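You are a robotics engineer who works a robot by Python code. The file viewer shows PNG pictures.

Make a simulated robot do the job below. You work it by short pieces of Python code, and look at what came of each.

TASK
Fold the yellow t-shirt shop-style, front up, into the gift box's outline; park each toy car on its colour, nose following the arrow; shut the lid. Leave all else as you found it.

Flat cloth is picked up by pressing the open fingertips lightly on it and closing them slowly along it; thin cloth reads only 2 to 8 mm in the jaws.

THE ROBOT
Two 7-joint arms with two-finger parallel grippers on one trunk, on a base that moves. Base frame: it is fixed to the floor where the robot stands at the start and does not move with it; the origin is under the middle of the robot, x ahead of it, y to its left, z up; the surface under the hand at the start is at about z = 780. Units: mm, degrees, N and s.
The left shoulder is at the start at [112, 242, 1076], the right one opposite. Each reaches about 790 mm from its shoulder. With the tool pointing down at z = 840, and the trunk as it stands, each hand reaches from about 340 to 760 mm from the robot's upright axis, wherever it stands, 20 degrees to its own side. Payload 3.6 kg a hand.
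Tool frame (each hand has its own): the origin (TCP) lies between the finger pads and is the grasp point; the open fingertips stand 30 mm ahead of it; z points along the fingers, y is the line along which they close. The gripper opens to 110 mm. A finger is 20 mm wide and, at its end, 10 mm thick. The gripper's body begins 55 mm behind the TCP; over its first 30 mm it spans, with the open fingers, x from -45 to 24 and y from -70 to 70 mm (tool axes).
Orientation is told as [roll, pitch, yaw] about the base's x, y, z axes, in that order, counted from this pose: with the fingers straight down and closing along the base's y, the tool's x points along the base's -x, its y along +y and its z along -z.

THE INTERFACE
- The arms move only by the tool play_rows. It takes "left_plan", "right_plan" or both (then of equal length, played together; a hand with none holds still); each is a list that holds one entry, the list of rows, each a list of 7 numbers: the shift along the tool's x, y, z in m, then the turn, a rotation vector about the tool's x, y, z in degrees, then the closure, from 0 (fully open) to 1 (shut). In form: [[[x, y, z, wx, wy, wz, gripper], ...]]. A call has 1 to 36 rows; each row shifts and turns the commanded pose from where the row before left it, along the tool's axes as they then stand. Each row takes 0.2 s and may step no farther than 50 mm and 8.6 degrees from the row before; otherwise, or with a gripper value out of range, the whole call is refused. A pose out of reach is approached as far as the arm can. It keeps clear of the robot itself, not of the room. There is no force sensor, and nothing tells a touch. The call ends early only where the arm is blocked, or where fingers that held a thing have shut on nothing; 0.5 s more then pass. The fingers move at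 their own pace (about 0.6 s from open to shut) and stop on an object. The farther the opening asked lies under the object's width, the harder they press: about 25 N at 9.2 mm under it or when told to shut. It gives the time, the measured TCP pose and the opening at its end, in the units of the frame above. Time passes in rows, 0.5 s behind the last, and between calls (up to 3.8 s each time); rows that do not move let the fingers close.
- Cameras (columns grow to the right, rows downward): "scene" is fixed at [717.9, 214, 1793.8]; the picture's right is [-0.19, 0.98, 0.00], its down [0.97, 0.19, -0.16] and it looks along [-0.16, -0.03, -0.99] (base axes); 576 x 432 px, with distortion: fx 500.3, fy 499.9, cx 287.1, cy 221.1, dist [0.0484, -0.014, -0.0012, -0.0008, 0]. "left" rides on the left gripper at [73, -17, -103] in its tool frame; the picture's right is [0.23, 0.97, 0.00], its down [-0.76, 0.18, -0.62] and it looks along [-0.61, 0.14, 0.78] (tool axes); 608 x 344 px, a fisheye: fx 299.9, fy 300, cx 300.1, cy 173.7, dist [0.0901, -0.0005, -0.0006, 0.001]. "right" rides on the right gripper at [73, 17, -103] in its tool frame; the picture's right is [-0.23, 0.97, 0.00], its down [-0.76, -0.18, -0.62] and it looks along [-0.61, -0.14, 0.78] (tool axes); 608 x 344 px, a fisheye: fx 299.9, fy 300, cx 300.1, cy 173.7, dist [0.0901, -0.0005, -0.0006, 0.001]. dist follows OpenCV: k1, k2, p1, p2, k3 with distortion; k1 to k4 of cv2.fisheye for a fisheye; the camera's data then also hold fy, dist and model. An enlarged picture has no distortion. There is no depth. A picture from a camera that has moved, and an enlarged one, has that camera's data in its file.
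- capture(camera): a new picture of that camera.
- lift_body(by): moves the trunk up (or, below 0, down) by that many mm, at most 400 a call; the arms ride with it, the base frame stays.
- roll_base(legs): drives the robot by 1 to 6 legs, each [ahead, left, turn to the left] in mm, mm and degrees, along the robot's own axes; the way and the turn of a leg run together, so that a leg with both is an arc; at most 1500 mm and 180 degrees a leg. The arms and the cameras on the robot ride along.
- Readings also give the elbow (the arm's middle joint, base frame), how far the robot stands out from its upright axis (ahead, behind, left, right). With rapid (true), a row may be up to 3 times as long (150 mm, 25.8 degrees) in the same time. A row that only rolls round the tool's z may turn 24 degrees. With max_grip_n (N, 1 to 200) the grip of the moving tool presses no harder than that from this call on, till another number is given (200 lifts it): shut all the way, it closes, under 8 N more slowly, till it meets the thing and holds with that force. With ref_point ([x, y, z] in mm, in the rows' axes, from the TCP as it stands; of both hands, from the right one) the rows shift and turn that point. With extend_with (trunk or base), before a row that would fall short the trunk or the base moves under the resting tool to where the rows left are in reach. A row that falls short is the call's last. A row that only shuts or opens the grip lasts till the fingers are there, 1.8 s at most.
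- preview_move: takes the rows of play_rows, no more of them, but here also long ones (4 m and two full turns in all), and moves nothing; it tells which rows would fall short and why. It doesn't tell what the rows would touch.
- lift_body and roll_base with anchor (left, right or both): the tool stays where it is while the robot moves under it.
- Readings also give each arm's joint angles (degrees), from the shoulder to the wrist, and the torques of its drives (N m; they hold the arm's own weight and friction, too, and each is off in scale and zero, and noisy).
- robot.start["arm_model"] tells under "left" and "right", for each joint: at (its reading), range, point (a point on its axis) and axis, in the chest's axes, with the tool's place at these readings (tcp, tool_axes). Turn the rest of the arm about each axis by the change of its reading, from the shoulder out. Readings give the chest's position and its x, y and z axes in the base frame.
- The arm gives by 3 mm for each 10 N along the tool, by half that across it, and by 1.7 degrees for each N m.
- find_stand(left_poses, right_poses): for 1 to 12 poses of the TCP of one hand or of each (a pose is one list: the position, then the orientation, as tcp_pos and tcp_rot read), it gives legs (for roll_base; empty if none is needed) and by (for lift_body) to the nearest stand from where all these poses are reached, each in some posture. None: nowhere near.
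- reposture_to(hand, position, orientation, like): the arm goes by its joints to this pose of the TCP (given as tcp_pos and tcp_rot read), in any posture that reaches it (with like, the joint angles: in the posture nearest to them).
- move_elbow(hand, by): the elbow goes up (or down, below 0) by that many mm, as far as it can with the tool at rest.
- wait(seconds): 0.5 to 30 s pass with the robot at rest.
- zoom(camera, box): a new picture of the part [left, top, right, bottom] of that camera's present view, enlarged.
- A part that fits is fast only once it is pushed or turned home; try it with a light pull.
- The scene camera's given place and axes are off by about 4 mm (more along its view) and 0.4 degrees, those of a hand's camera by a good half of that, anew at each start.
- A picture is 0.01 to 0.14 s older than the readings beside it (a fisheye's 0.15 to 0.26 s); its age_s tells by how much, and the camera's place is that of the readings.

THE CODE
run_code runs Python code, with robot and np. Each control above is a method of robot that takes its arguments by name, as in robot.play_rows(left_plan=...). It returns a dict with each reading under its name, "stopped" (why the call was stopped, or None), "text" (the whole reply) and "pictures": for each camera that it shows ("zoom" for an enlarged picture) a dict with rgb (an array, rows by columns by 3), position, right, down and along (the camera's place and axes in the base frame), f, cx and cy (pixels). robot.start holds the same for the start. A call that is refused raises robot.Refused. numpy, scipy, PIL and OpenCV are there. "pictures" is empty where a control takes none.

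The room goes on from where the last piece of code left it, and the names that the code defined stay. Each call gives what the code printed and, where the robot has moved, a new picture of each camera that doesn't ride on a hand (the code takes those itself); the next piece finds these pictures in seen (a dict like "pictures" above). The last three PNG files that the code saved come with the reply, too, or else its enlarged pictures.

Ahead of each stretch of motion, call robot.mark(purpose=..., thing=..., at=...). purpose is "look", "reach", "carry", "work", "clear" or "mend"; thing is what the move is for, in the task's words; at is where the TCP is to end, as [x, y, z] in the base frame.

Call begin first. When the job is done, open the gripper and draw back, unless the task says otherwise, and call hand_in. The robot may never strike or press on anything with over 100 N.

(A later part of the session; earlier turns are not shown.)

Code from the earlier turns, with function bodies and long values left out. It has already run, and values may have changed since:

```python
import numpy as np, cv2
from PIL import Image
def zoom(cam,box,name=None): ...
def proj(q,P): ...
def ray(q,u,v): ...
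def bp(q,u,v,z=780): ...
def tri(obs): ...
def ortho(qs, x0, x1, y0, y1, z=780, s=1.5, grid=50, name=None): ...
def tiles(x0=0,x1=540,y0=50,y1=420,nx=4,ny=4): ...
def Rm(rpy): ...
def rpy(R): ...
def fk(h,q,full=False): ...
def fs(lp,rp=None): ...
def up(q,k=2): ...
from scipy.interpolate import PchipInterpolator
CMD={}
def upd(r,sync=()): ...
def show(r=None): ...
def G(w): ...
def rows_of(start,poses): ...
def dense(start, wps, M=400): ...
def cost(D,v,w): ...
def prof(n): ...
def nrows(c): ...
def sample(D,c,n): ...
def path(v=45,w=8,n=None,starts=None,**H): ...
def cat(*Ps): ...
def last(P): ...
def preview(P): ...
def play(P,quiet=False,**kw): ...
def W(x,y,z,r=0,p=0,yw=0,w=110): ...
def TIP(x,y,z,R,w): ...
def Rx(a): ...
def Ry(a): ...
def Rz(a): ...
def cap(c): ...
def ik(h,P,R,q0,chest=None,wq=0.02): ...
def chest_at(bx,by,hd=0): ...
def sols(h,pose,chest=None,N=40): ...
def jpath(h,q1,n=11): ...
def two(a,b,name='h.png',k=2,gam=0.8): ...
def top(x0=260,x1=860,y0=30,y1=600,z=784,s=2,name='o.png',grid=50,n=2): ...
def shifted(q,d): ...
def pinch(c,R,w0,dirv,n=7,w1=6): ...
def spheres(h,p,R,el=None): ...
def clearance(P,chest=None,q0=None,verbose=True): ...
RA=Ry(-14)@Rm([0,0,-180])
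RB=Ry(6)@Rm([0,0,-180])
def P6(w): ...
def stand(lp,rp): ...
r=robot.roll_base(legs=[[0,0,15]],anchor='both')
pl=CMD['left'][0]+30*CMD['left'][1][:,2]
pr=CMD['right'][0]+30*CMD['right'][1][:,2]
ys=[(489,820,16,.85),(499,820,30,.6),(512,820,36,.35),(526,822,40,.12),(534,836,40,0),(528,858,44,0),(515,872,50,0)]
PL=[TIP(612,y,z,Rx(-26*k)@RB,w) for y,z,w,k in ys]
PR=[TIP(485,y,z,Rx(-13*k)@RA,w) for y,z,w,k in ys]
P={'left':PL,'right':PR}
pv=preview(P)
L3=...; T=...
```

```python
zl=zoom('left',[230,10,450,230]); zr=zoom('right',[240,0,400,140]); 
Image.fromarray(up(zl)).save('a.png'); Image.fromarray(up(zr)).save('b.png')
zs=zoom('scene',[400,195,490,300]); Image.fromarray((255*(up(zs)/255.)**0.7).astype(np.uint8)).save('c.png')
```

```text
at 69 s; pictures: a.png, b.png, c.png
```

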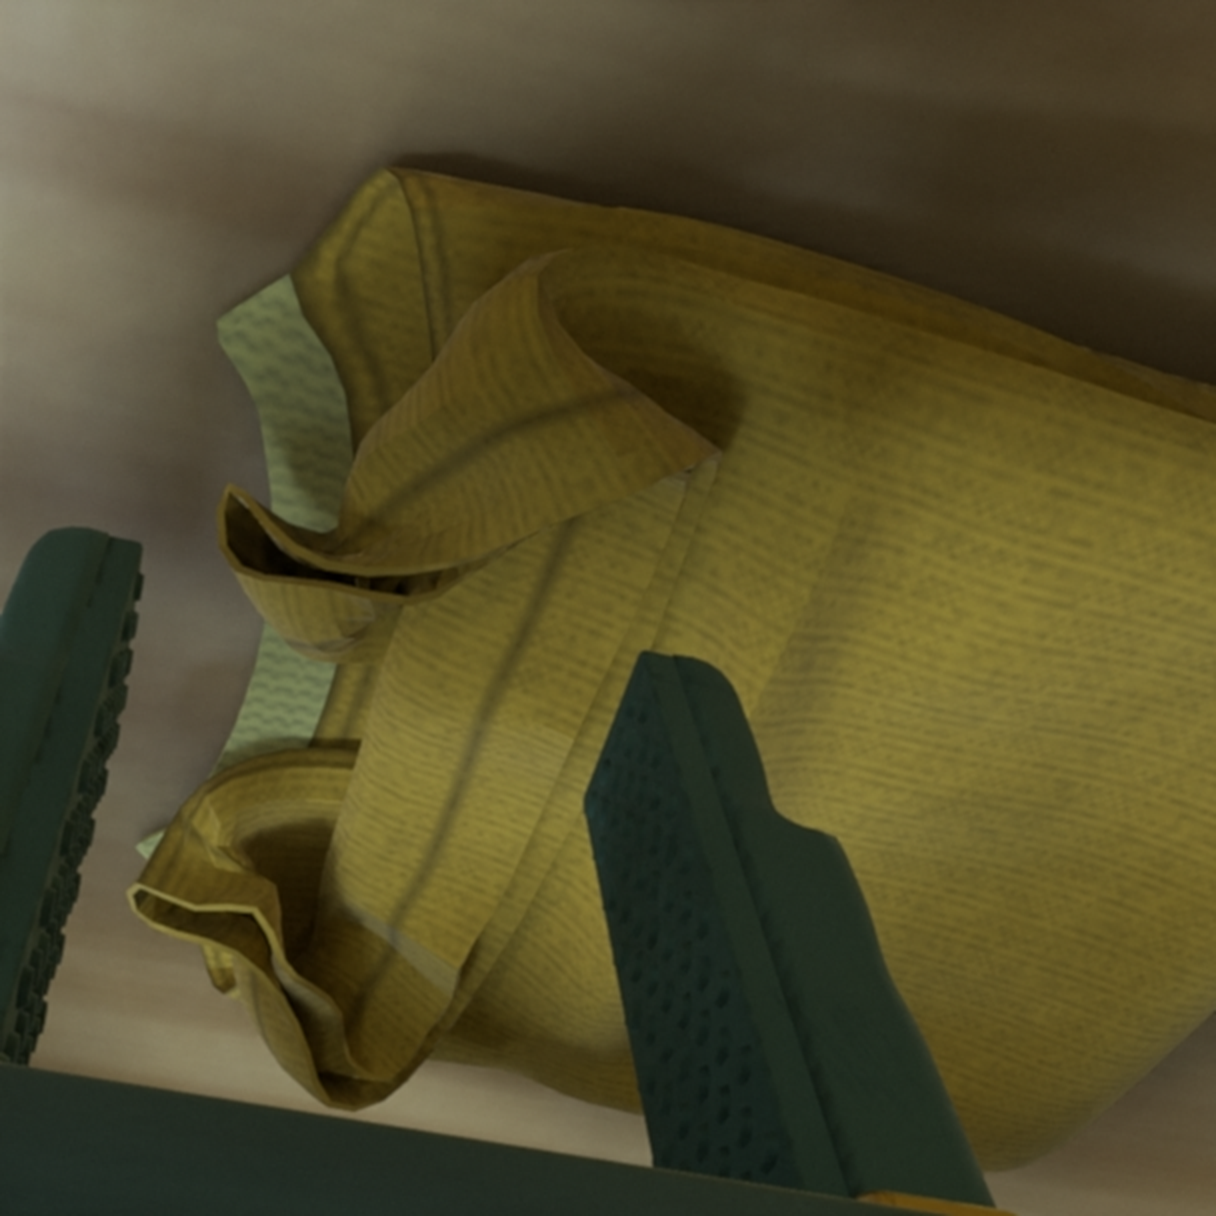

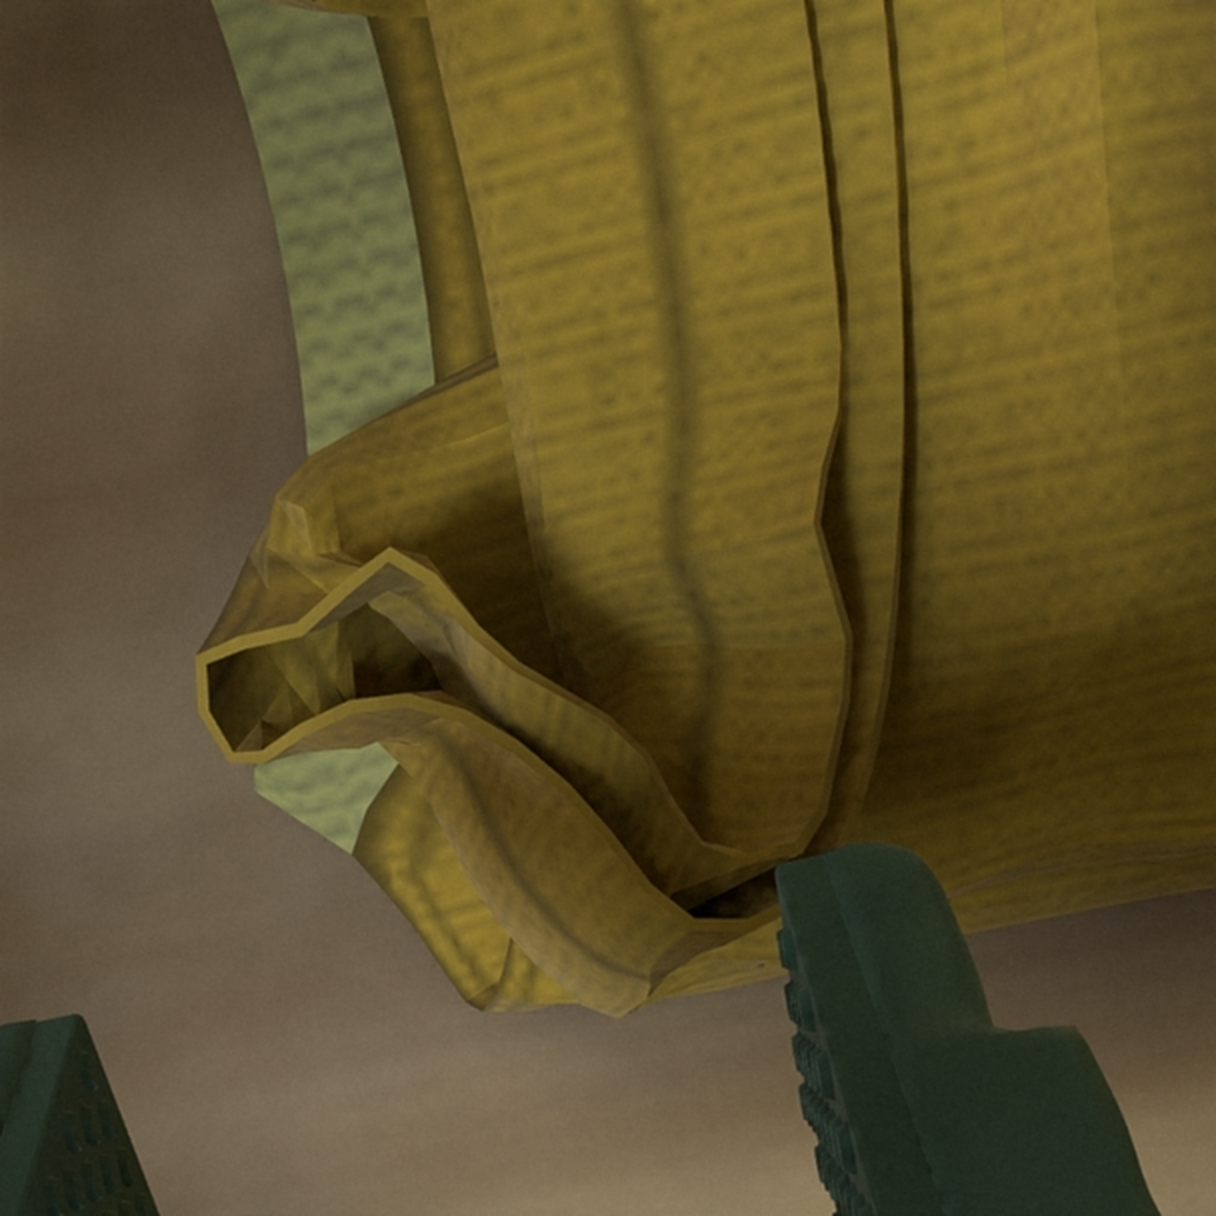

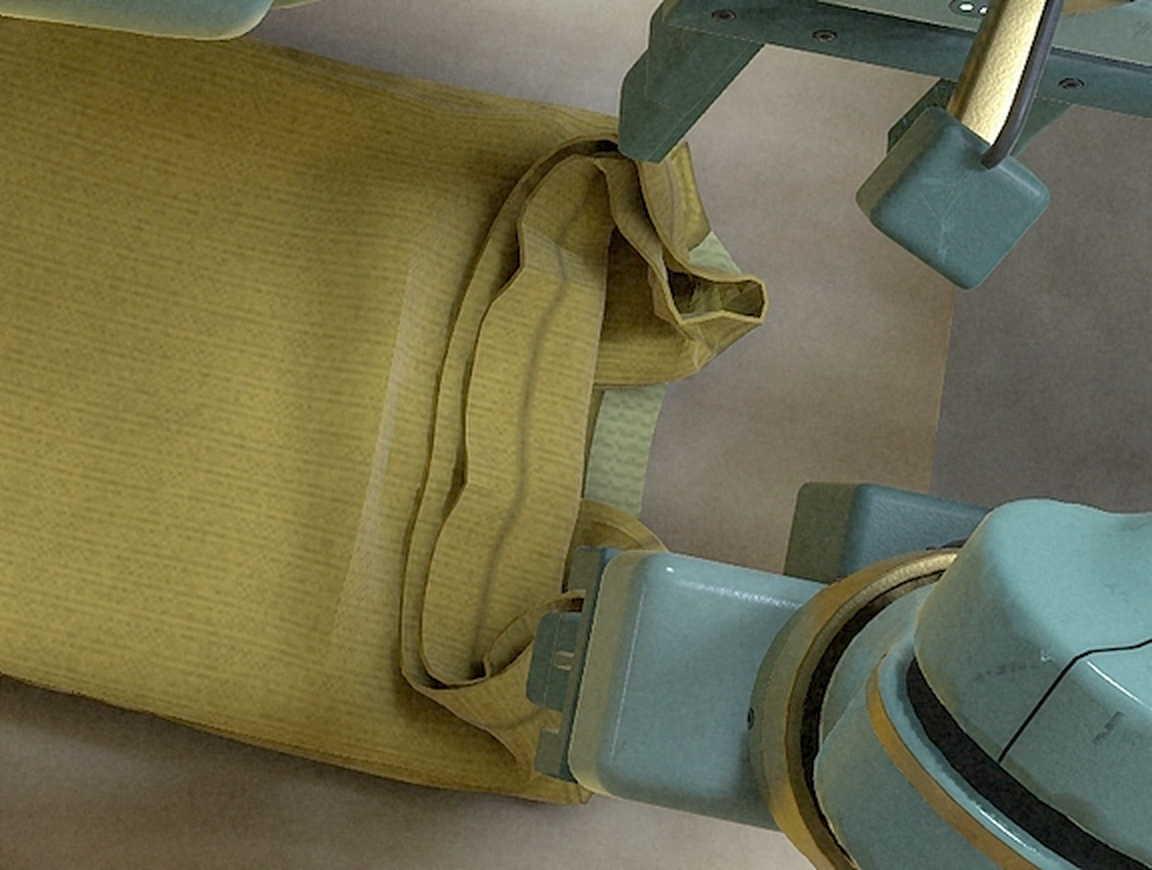

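```python
def t2(*o): 
    P,e=tri([(q,u/2,v/2) for q,u,v in o]); return np.round(P,1),np.round(np.abs(e).max(),1)
print('flap tip',t2((zl,133,890),(zr,198,657),(zs,765,318)))
print('flap kink',t2((zl,255,910),(zr,390,548),(zs,682,322)))
print('collar tip near',t2((zl,137,848),(zr,255,790)))
print('far cuff corner',t2((zl,720,452),(zs,412,690)))
print('cuff kink',t2((zl,460,965),(zr,848,635),(zs,518,268)))
print('far shoulder',t2((zl,388,168),(zs,588,803)))
print('fold far corner',t2((L3,833/1.6*2,170/1.6*2),(T[0],*(proj(T[0],[628,330,800])*2))))
# plane sweep for the top layer height
def sweep(qa,qb,x,y,half=18,zs_=np.arange(780,850,1.)):
    best=[]
    for z in zs_:
        a=ortho(qa,x-half,x+half,y-half,y+half,z,2,0).astype(float).mean(2); b=ortho(qb,x-half,x+half,y-half,y+half,z,2,0).astype(float).mean(2)
        a-=cv2.GaussianBlur(a,(0,0),5); b-=cv2.GaussianBlur(b,(0,0),5); best.append((a*b).sum()/np.sqrt((a*a).sum()*(b*b).sum()+1e-9))
    i=int(np.argmax(best)); return zs_[i],round(best[i],2)
for x,y in((550,440),(520,440),(590,440),(550,480)): print(x,y,sweep(zl,zs,x,y),sweep(zr,zs,x,y))
```

```text
flap tip (array([512.7, 537.1, 808.8]), np.float64(2.6))
flap kink (array([518.6, 515.7, 814.6]), np.float64(3.6))
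collar tip near (array([496.8, 539. , 780. ]), np.float64(5.1))
far cuff corner (array([616.5, 467.3, 810.5]), np.float64(1.4))
cuff kink (array([506.7, 475.9, 807.5]), np.float64(27.5))
far shoulder (array([633.1, 518.8, 786.1]), np.float64(3.7))
fold far corner (array([629.6, 329.6, 799.9]), np.float64(1.6))
550 440 (np.float64(783.0), np.float64(0.17)) (np.float64(834.0), np.float64(0.07))
520 440 (np.float64(785.0), np.float64(0.09)) (np.float64(833.0), np.float64(0.18))
590 440 (np.float64(790.0), np.float64(0.07)) (np.float64(780.0), np.float64(0.0))
550 480 (np.float64(807.0), np.float64(0.29)) (np.float64(804.0), np.float64(0.27))
at 69 s; pictures: none, as the robot has not moved
```

```python
robot.mark(purpose='work',thing='yellow t-shirt, smooth the hem flat',at=[612,497,824])
P=path(v=35,left=[TIP(609,462,842,RB,14),TIP(609,447,812,RB,2),TIP(609,447,793,RB,2)],right=[TIP(490,462,842,RA,14),TIP(490,447,812,RA,2),TIP(490,447,794,RA,2)])
clearance(P); pv=preview(P)
if 'every row' in pv['text']:
    play(P)
    zl=zoom('left',[180,20,420,220]); zr=zoom('right',[180,20,420,220]); two(zl,zr,k=1.1)
```

```text
clearance [24, 20, 19, 19, 19] {'left': array([  85.,    8.,  -72.,   76.,  118., -128.,  -79.]), 'right': array([ 104.,    4., -102.,  110., -139.,  102.,   86.])}
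5 rows: every row is in reach
left [612.0, 446.7, 823.4] [-0.1, -6.3, -179.8] w 0.0 err [-0.1 -0.3  0.6] 
   q [84.6, 7.7, -71.3, 75.6, 118.1, -129.6, -78.3] tq [21.02, -0.33, 4.0, 3.11, -0.06, 0.14, 0.07] el [441.2, 660.9, 977.0]
right [482.5, 446.8, 824.5] [0.0, 14.3, 179.9] w 0.0 err [-0.2 -0.2  1.4] 
   q [104.7, 3.5, -102.6, 110.2, -139.3, 102.4, 86.3] tq [12.24, -0.58, 5.66, 0.69, 0.06, 0.07, -0.02] el [533.1, 181.0, 1070.0]
base [79.4, 342.8, 8.7] chest [169.2, 359.4, 1081.7] t 70.2
at 70 s; pictures: scene, h.png
```

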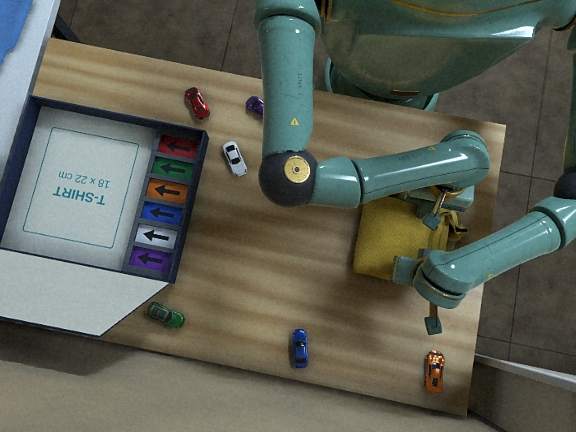

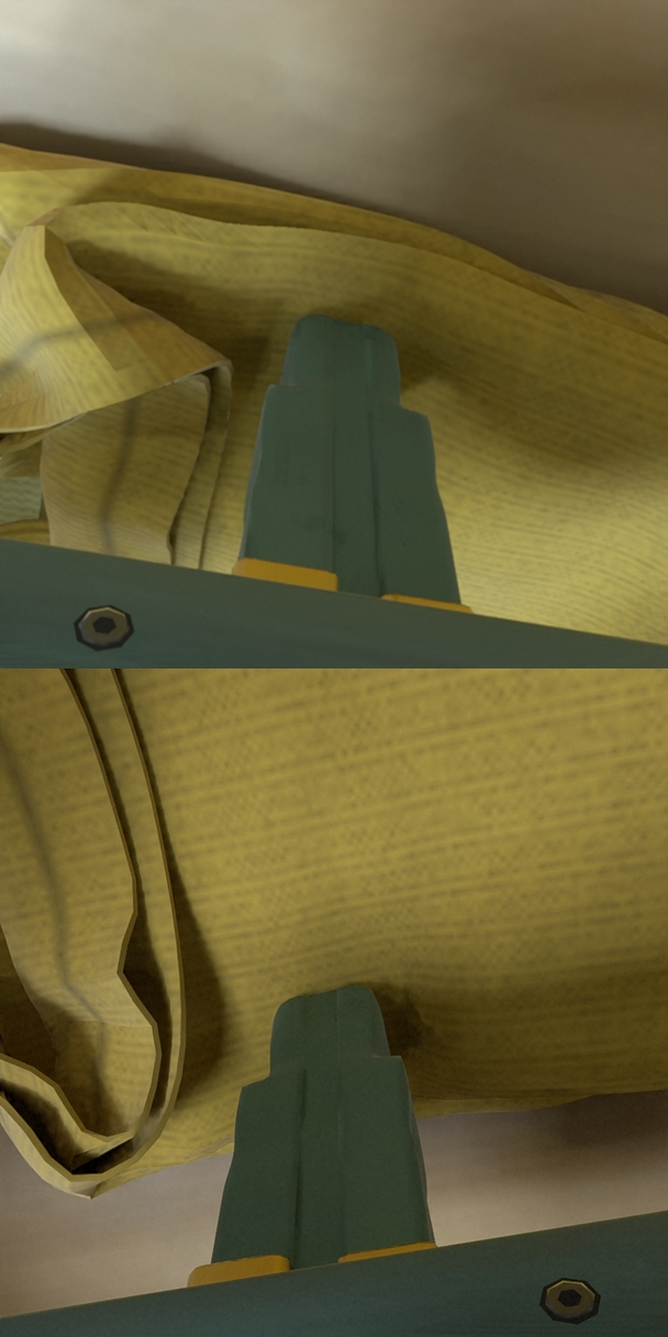

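```python
show()
robot.mark(purpose='work',thing='yellow t-shirt, smooth the hem flat',at=[612,492,824])
def spread(c,R,w1,dirv,n=9,w0=0):
    out=[]
    for i in range(0,n+1):
        w=w0+(w1-w0)*i/n; wl=w0+(w1-w0)*min(i+1,n)/n
        out.append(TIP(*(np.array(c,float)+np.array(dirv,float)*(wl-w0)/2),R,w))
    return out
P={'left':spread([609,447,792.5],RB,88,[0,1,0]),'right':spread([490,447,794],RA,88,[0,1,0])}
clearance(P); pv=preview(P)
if 'every row' in pv['text']:
    play(P)
    L3=cap('left'); R3=cap('right'); two(L3,R3,k=1.6)
    T=top(420,680,260,600,800,3.5,grid=20,n=1)
```

```text
left [612.0, 446.7, 823.4] [-0.1, -6.3, -179.8] w 0.0 err [-0.1 -0.3  0.6] 
   q [84.6, 7.7, -71.3, 75.6, 118.1, -129.6, -78.3] tq [21.02, -0.33, 4.0, 3.11, -0.06, 0.14, 0.07] el [441.2, 660.9, 977.0]
right [482.5, 446.8, 824.5] [0.0, 14.3, 179.9] w 0.0 err [-0.2 -0.2  1.4] 
   q [104.7, 3.5, -102.6, 110.2, -139.3, 102.4, 86.3] tq [12.24, -0.58, 5.66, 0.69, 0.06, 0.07, -0.02] el [533.1, 181.0, 1070.0]
base [79.4, 342.8, 8.7] chest [169.2, 359.4, 1081.7] t 70.2
clearance [19, 19, 19, 19, 19, 19, 19, 19, 19, 19] {'left': array([  84.,   14.,  -70.,   80.,  119., -130.,  -81.]), 'right': array([ 104.,   -4., -102.,  100., -138.,  102.,   84.])}
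10 rows: every row is in reach
left [612.0, 490.8, 823.3] [0.4, -6.1, -179.8] w 87.7 err [-0.1 -0.2  1. ] 
   q [83.8, 14.4, -69.9, 79.9, 119.0, -129.9, -80.9] tq [21.45, 0.31, 3.99, 2.54, -0.16, -0.15, 0.1] el [431.1, 697.0, 975.0]
right [482.5, 491.1, 824.0] [0.2, 13.8, -179.8] w 88.1 err [-0.2  0.1  0.9] 
   q [104.0, -4.0, -101.5, 100.3, -137.4, 102.2, 83.4] tq [12.37, -0.56, 6.19, -0.06, -0.2, -0.22, 0.0] el [523.0, 220.9, 1066.0]
base [79.4, 342.7, 8.7] chest [169.2, 359.5, 1081.6] t 73.1
at 73 s; pictures: scene, h.png, o.png
```

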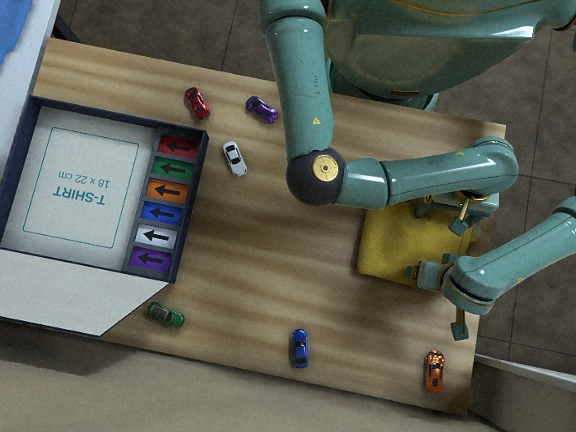

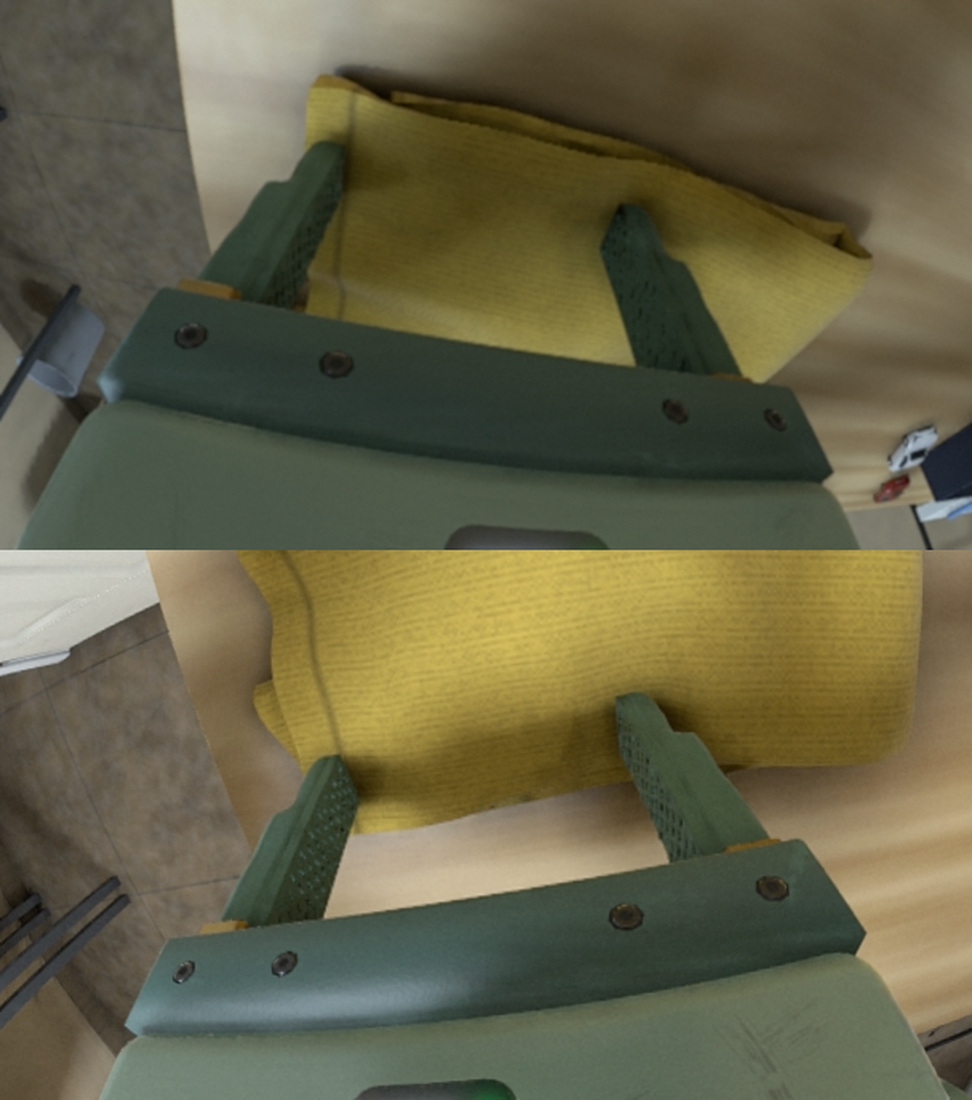

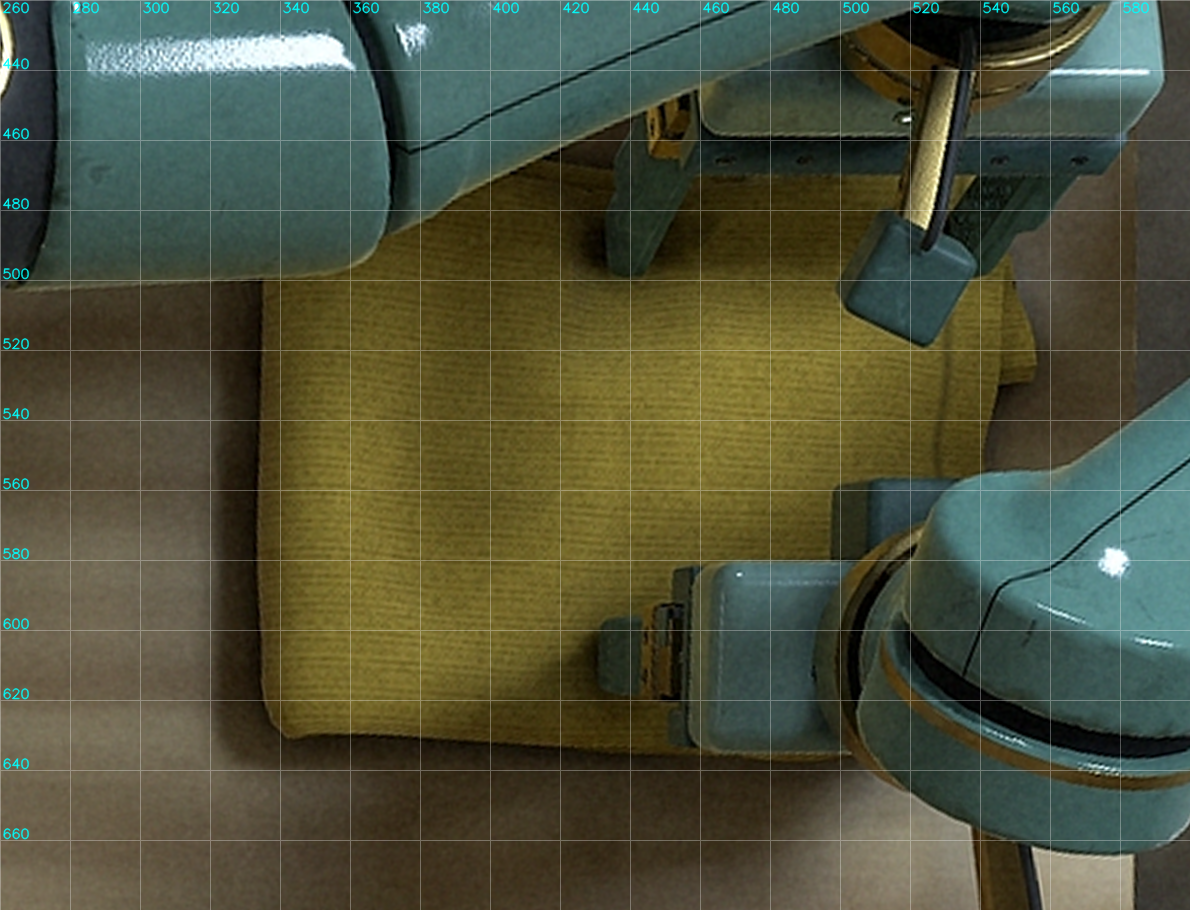

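```python
robot.mark(purpose='reach',thing='folded yellow t-shirt, folded edge',at=[612,353,858])
RA2=Rx(6)@RA; RB2=Rx(6)@RB
P=path(v=38,left=[TIP(609,490,818,RB,88),TIP(609,440,842,Rx(3)@RB,70),TIP(609,357,828,RB2,54)],right=[TIP(490,490,818,RA,88),TIP(490,440,842,Rx(3)@RA,70),TIP(490,357,829,RA2,54)])
print(RB2[:,2],RB2[:,1])
clearance(P); pv=preview(P)
if 'every row' in pv['text']:
    play(P)
    L3=cap('left'); R3=cap('right'); two(L3,R3,k=1.6)
    a=ortho(R3,440,600,300,580,795,3,grid=10,name='a.png');b=ortho(L3,500,660,300,580,795,3,grid=10,name='b.png')
```

```text
[-0.10452846  0.10395585 -0.9890738 ] [ 1.21793806e-16 -9.94521895e-01 -1.04528463e-01]
clearance [19, 19, 19, 19, 19, 19] {'left': array([  93.,  -10.,  -77.,   59.,  123., -132.,  -73.]), 'right': array([ 107.,   25.,  -99.,  131., -141.,  100.,   87.])}
6 rows: every row is in reach
left [612.4, 353.1, 857.6] [-5.8, -6.0, -179.5] w 52.9 err [ 0.3 -0.8 -0.1] 
   q [93.6, -10.3, -77.7, 59.1, 123.2, -131.6, -72.9] tq [21.47, -2.11, 4.02, 2.27, -0.07, 0.02, 0.05] el [457.2, 564.1, 1023.1]
right [482.9, 354.6, 858.7] [-6.1, 13.7, 178.5] w 53.6 err [0.2 0.6 0.8] 
   q [106.2, 24.9, -98.4, 131.4, -140.9, 101.6, 86.4] tq [12.5, -0.26, 5.76, 0.29, -0.19, -0.05, -0.02] el [532.9, 64.8, 1078.0]
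base [79.4, 342.7, 8.7] chest [169.8, 359.4, 1080.9] t 75.2
at 75 s; pictures: scene, h.png, a.png, b.png
```

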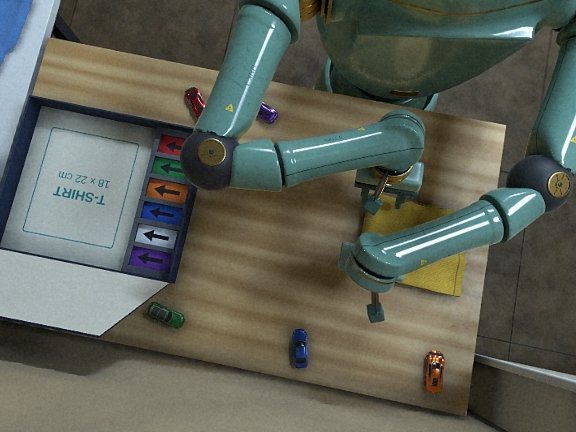

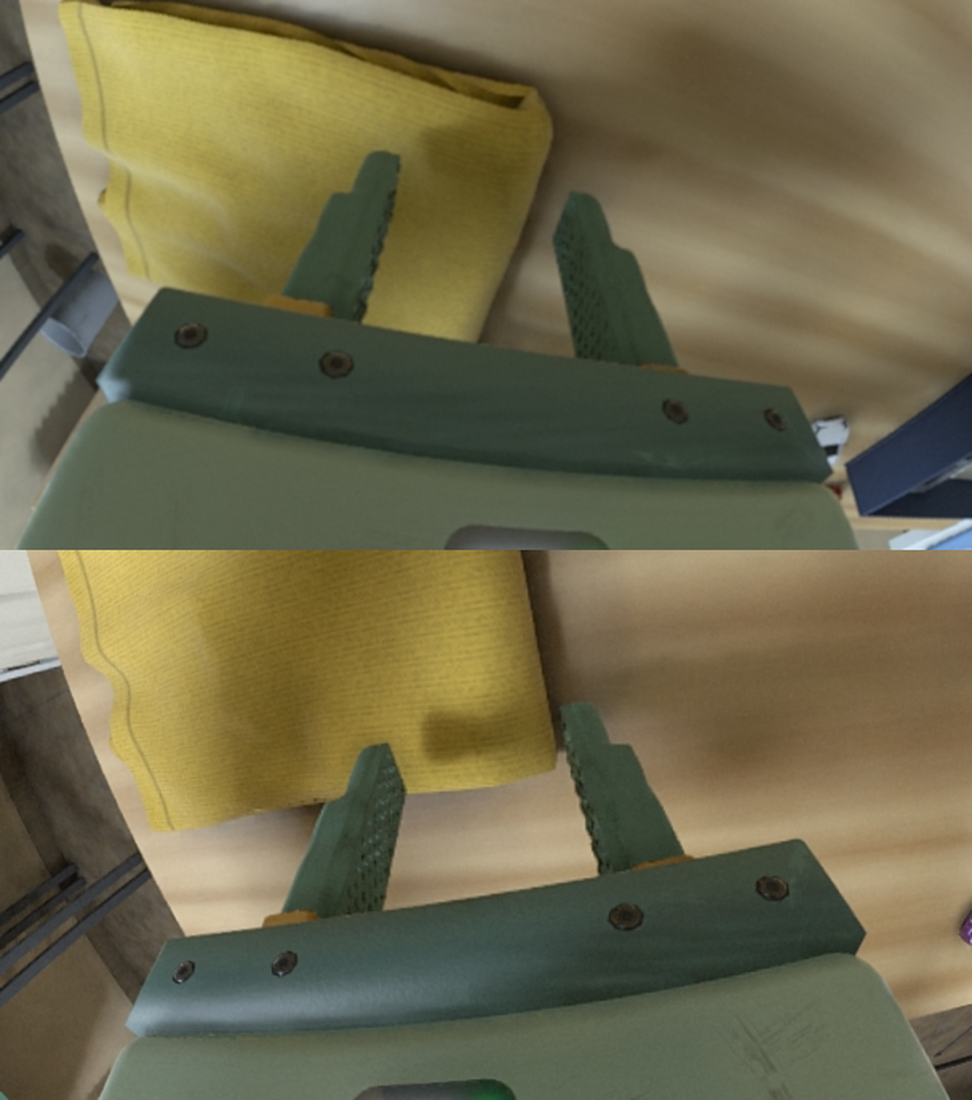

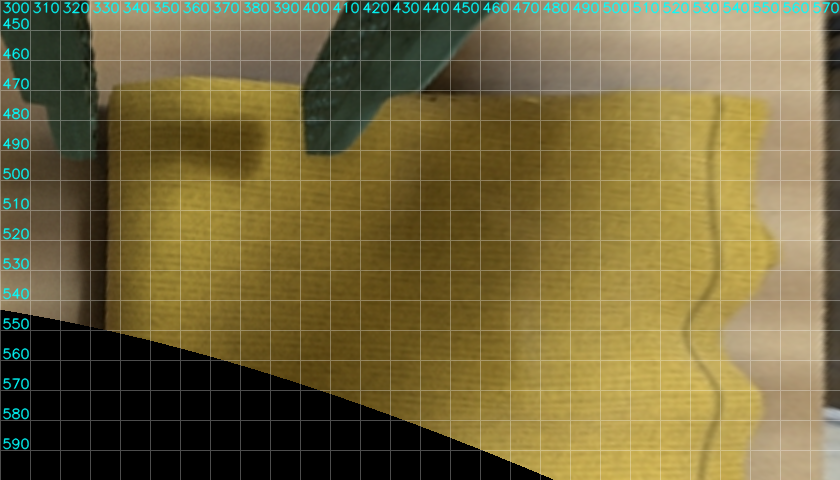

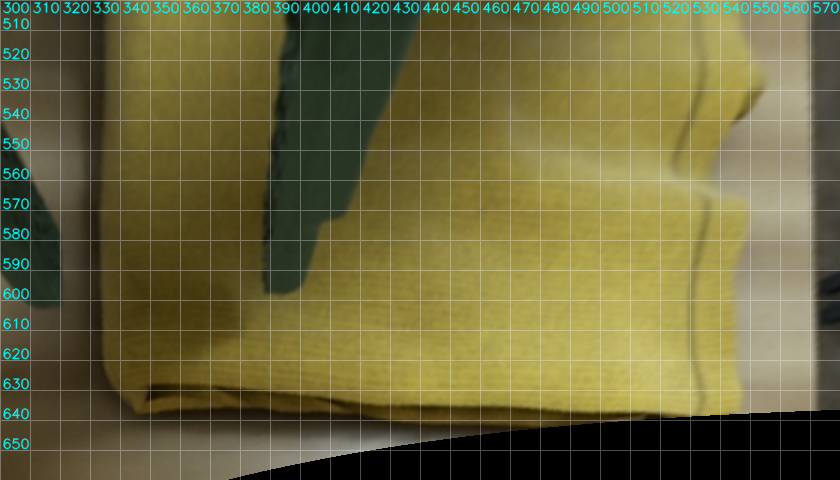

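```python
robot.mark(purpose='reach',thing='folded yellow t-shirt, folded edge',at=[613,355,817])
P={'left':[TIP(610,357,z,RB2,54) for z in(816,802,791,786.5)],'right':[TIP(490,358,z,RA2,54) for z in(817,803,792,788)]}
play(P)
zl=zoom('left',[190,30,420,200]); zr=zoom('right',[200,30,430,200]); two(zl,zr,k=1.1)
```

```text
left [612.9, 352.8, 818.2] [-6.1, -5.8, -179.5] w 53.0 err [-0.2 -1.1  2. ] 
   q [88.8, -11.2, -77.8, 56.8, 115.4, -127.6, -77.5] tq [18.8, -1.49, 2.75, 2.56, 0.16, 0.15, 0.09] el [451.0, 558.9, 999.1]
right [482.3, 355.5, 819.1] [-6.4, 13.8, 178.4] w 53.6 err [-0.4  0.5  2.2] 
   q [101.4, 24.4, -102.7, 129.7, -147.1, 98.6, 88.2] tq [10.54, 0.56, 4.54, 0.96, -0.09, -0.06, -0.02] el [532.9, 66.9, 1052.1]
base [79.4, 342.7, 8.7] chest [168.8, 359.2, 1081.4] t 76.5
at 76 s; pictures: scene, h.png
```

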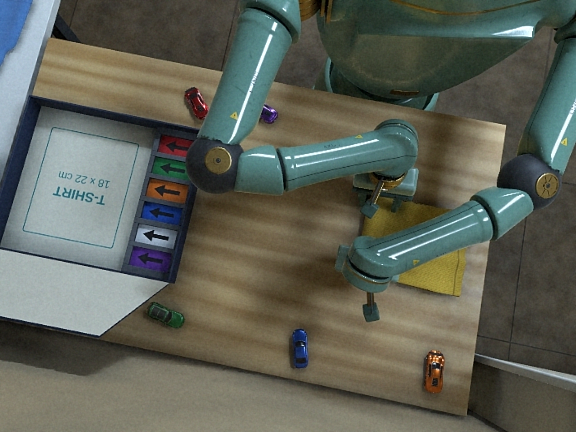

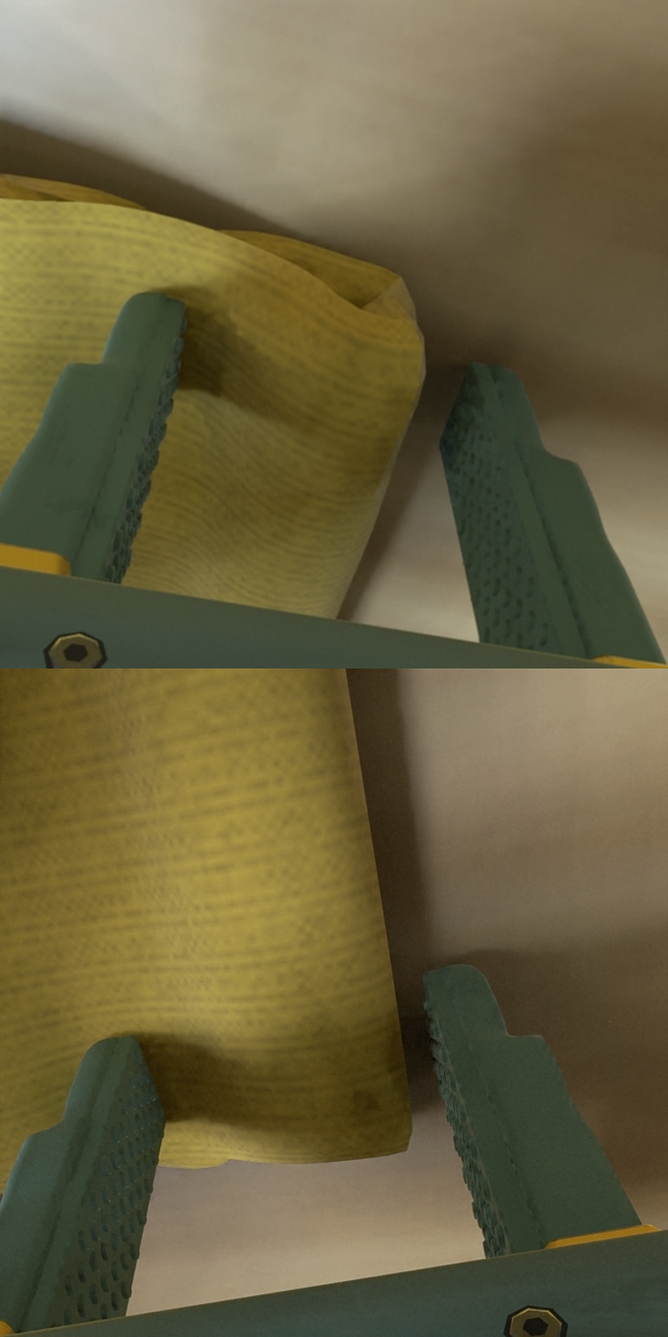

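```python
robot.mark(purpose='work',thing='folded yellow t-shirt, pinch the folded edge',at=[613,374,819])
dv=[0,0.9945,0.1045]
PL=pinch([610,357,786.5],RB2,54,dv,n=9,w1=14); PR=pinch([490,358,788],RA2,54,dv,n=9,w1=14)
play({'left':PL,'right':PR})
zl=zoom('left',[190,30,420,200]); zr=zoom('right',[200,30,430,200]); two(zl,zr,k=1.1)
zs=zoom('scene',[340,170,480,310]); Image.fromarray((255*(up(zs)/255.)**0.7).astype(np.uint8)).save('c.png')
```

```text
left [612.4, 372.3, 820.6] [-6.2, -5.7, -179.4] w 9.0 err [-0.7 -1.5  2.3] 
   q [88.9, -7.3, -78.1, 61.4, 116.9, -128.5, -76.1] tq [19.11, -0.89, 2.58, 1.71, -0.45, -0.23, 0.1] el [453.1, 580.1, 998.0]
right [482.5, 375.3, 821.4] [-6.5, 13.9, 178.5] w 8.8 err [-0.2  0.5  2.4] 
   q [101.4, 20.8, -101.6, 126.8, -146.4, 99.4, 88.3] tq [10.15, 0.44, 3.98, 0.97, 0.35, 0.11, -0.03] el [536.2, 86.9, 1052.2]
base [79.4, 342.8, 8.7] chest [168.7, 359.3, 1081.3] t 79.8
at 80 s; pictures: scene, h.png, c.png
```

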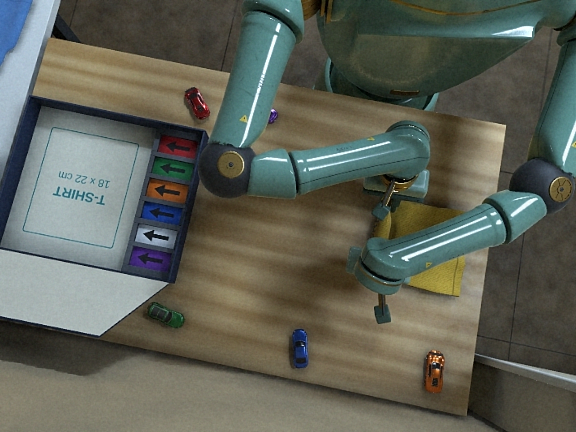

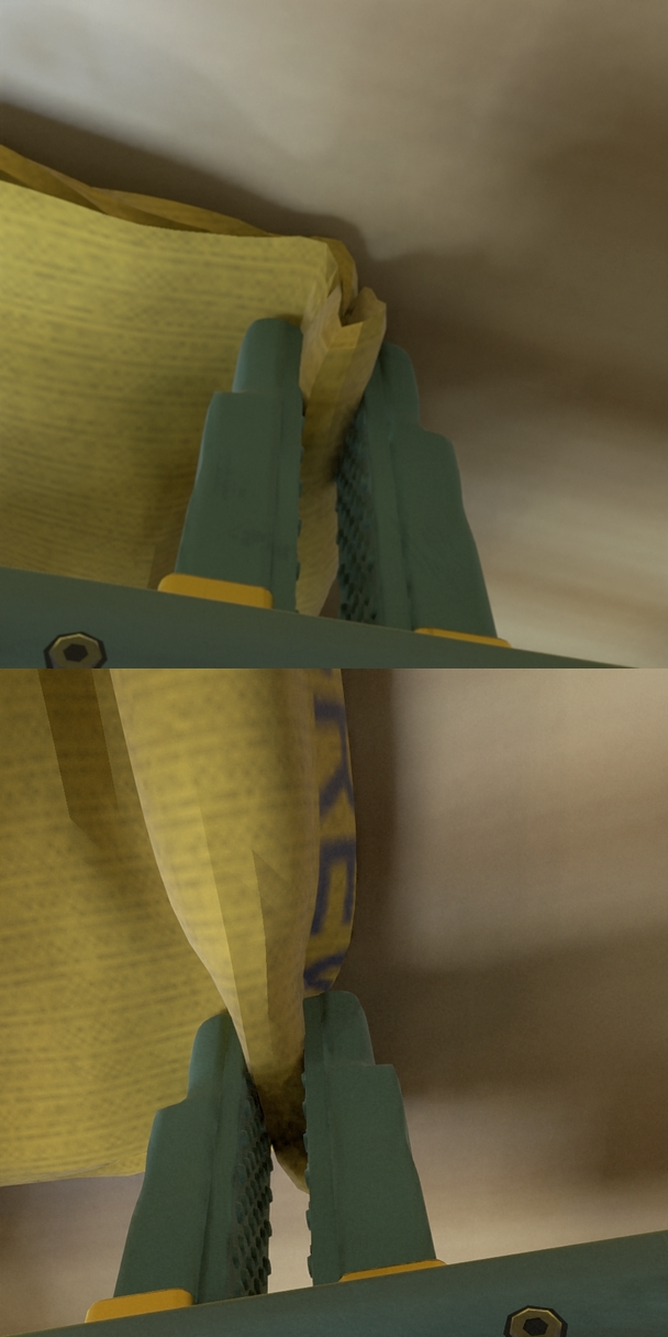

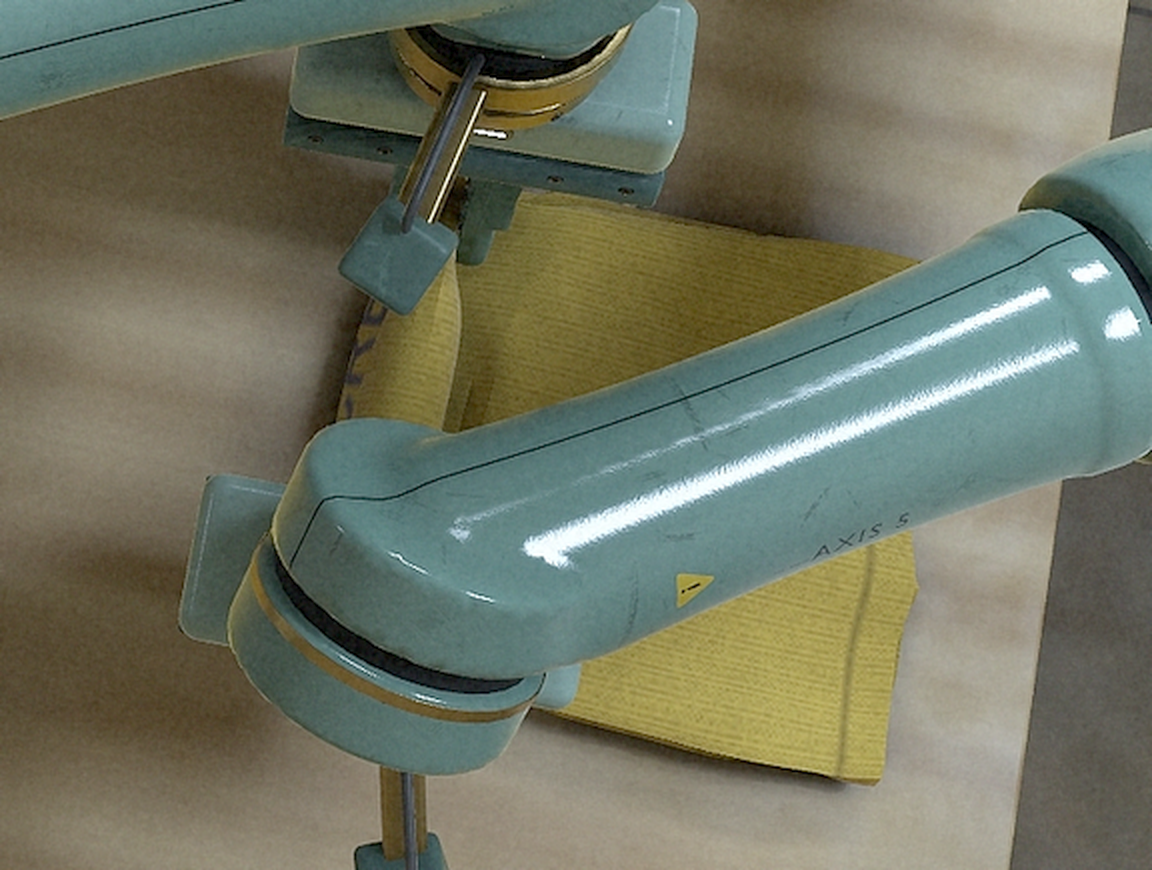

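```python
def pair(c,psi,tau,w=0,half=60):
    Z=Rz(psi); c=np.array(c,float)
    return {'left':TIP(*(c+Z@[half,0,0]),Z@Rx(tau)@RB,w),'right':TIP(*(c-Z@[half,0,0]),Z@Rx(tau)@RA,w)}
def pairs(L):
    Q=[pair(*a) for a in L]; return {h:[q[h] for q in Q] for h in('left','right')}
def ipairs(K,n):
    K=np.array(K,float); s=np.arange(len(K)); t=np.cumsum(prof(n)); t=t/t[-1]*s[-1]
    return pairs([(k[:3],k[3],k[4]) for k in PchipInterpolator(s,K)(t)])
robot.mark(purpose='carry',thing='folded yellow t-shirt',at=[613,420,990])
P1=ipairs([[550,377.5,791,0,6],[550,395,860,0,3],[553,425,950,0,0]],7)
P2=ipairs([[553,425,950,0,0],[580,428,1015,30,-4],[615,428,1030,66,-10],[640,428,1030,102.7,-15]],15)
clearance(cat(P1,P2)); pv=preview(cat(P1,P2))
if 'every row' in pv['text']:
    play(P1)
    L3=cap('left'); R3=cap('right'); two(L3,R3,k=1.6)
    zs=zoom('scene',[340,150,500,310]); Image.fromarray((255*(up(zs)/255.)**0.7).astype(np.uint8)).save('c.png')
```

```text
clearance [20, 20, 20, 20, 20, 20, 20, 20, 20, 20, 20, 20, 20, 20, 20, 20, 20, 20, 20, 20, 20, 20] {'left': array([ 129.,   22.,  -92.,   92.,  133., -105.,   16.]), 'right': array([ 127.,   29.,  -91.,   93., -105.,   95.,  -59.])}
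22 rows: every row is in reach
left [616.0, 424.4, 979.9] [-0.1, -5.9, 179.9] w 8.3 err [-0.1 -0.6  0.1] 
   q [106.9, 4.0, -74.7, 70.6, 145.0, -138.9, -68.0] tq [22.89, 0.59, 4.31, 0.87, -0.09, 0.07, 0.09] el [460.1, 643.1, 1096.0]
right [485.3, 425.6, 979.8] [-0.1, 13.9, 180.0] w 8.7 err [-0.4  0.6  0.7] 
   q [121.0, 9.3, -87.6, 113.1, -124.3, 114.7, 74.6] tq [12.34, 1.86, 6.33, -1.3, -0.18, -0.05, 0.02] el [525.0, 149.1, 1165.0]
base [79.4, 342.7, 8.7] chest [169.5, 359.3, 1081.7] t 82.2
at 83 s; pictures: scene, h.png, c.png
```

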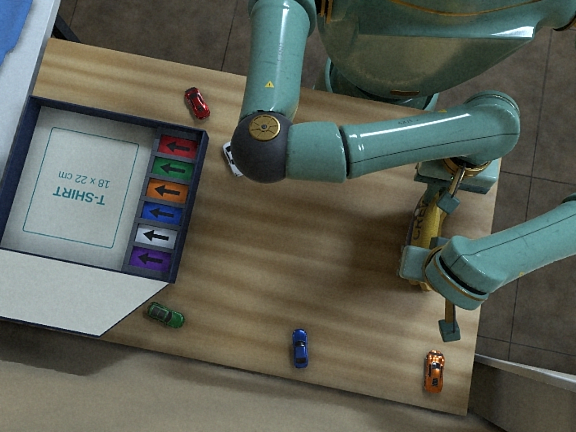

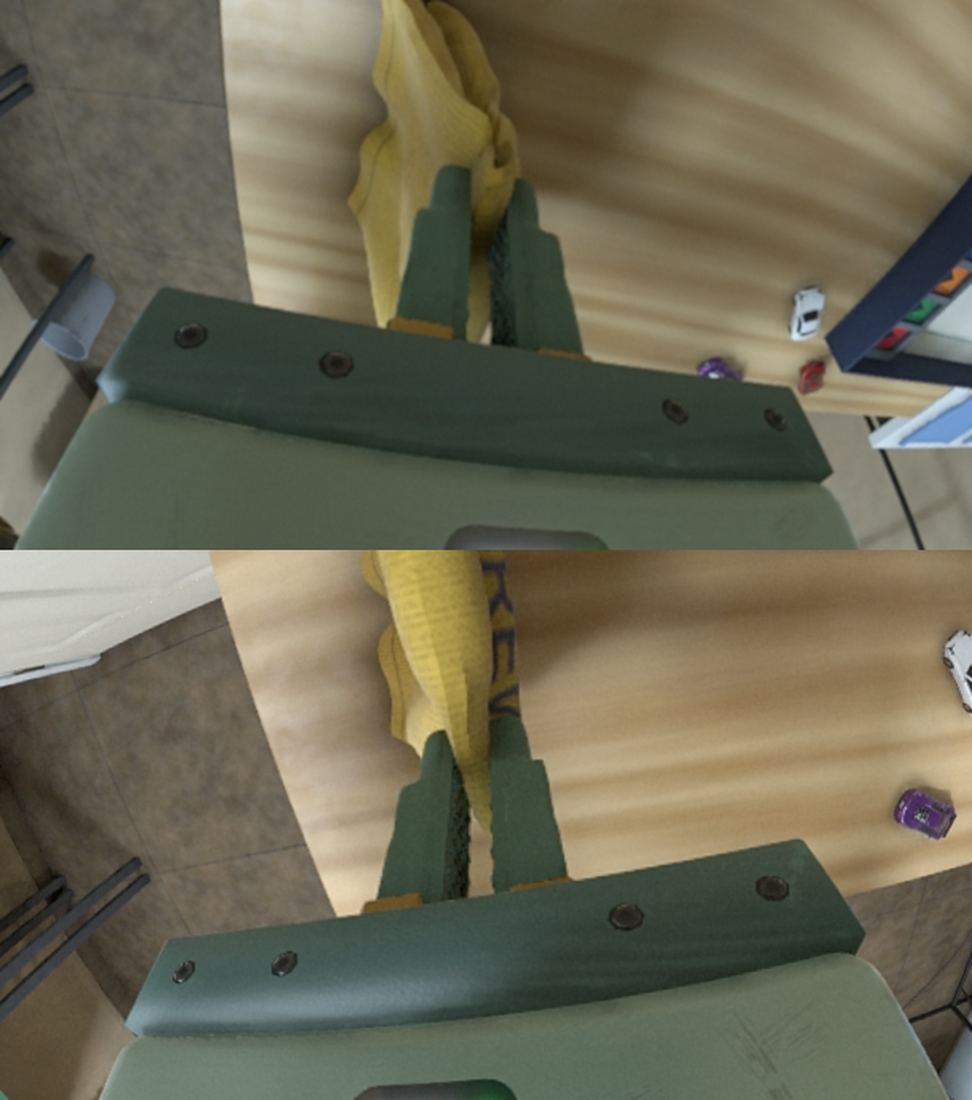

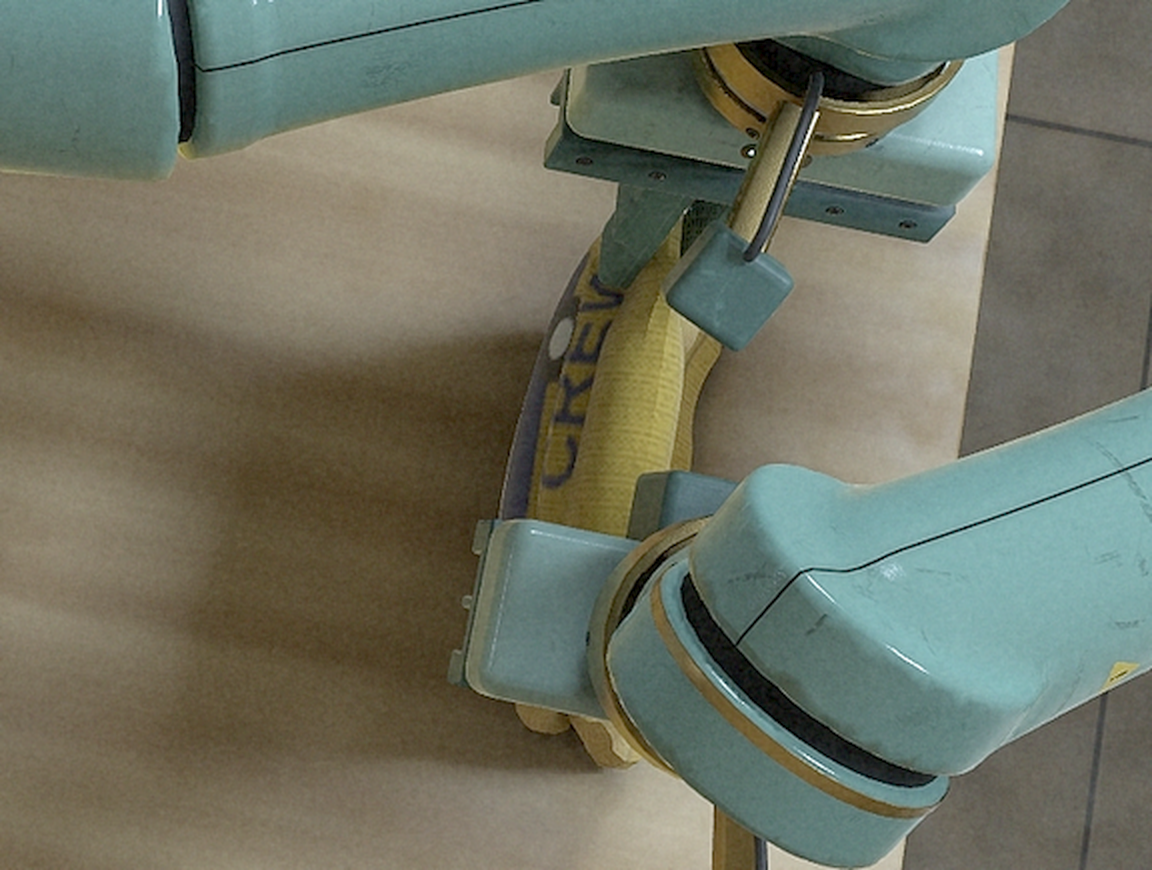

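```python
robot.mark(purpose='carry',thing='folded yellow t-shirt',at=[635,487,1059])
play(P2)
L3=cap('left'); R3=cap('right'); two(L3,R3,k=1.6)
zs=zoom('scene',[340,200,530,380]); Image.fromarray((255*(up(zs)/255.)**0.7).astype(np.uint8)).save('c.png')
for y in (-200,-260,-320,-400):
    print(y,[stand([[x,y+230,900,0,0,0]],[[x,y-230,900,0,0,0]]) for x in (480,560,620)])
```

```text
left [618.9, 487.2, 1059.3] [15.1, -5.7, -78.9] w 7.8 err [ 0.3 -0.7  0.5] 
   q [128.4, 22.3, -90.9, 91.9, 132.7, -105.6, 16.7] tq [20.03, 2.53, 4.95, -1.84, -0.32, -0.15, 0.11] el [407.9, 734.0, 1196.0]
right [647.9, 361.1, 1058.5] [15.5, 13.7, -73.6] w 7.8 err [0.5 0.4 0.4] 
   q [127.2, 29.1, -91.3, 93.2, -104.2, 94.1, -58.4] tq [14.63, 0.51, 6.52, -1.72, -0.06, -0.24, -0.08] el [507.0, 40.1, 1185.1]
base [79.4, 342.8, 8.7] chest [169.5, 359.3, 1081.7] t 86.5
-200 [(113, 120, 9, 0.0), (62, -39, 9, 0.0), (147, -102, 9, 100.0)]
-260 [(51, 35, 9, 0.0), (136, -28, 9, 100.0), (147, -102, 9, 100.0)]
-320 [(62, -39, 9, 0.0), (147, -102, 9, 100.0), (147, -102, -6, 100.0)]
-400 [(73, -113, 9, 0.0), (73, -113, -6, 0.0), (147, -102, -6, 100.0)]
at 87 s; pictures: scene, h.png, c.png
```

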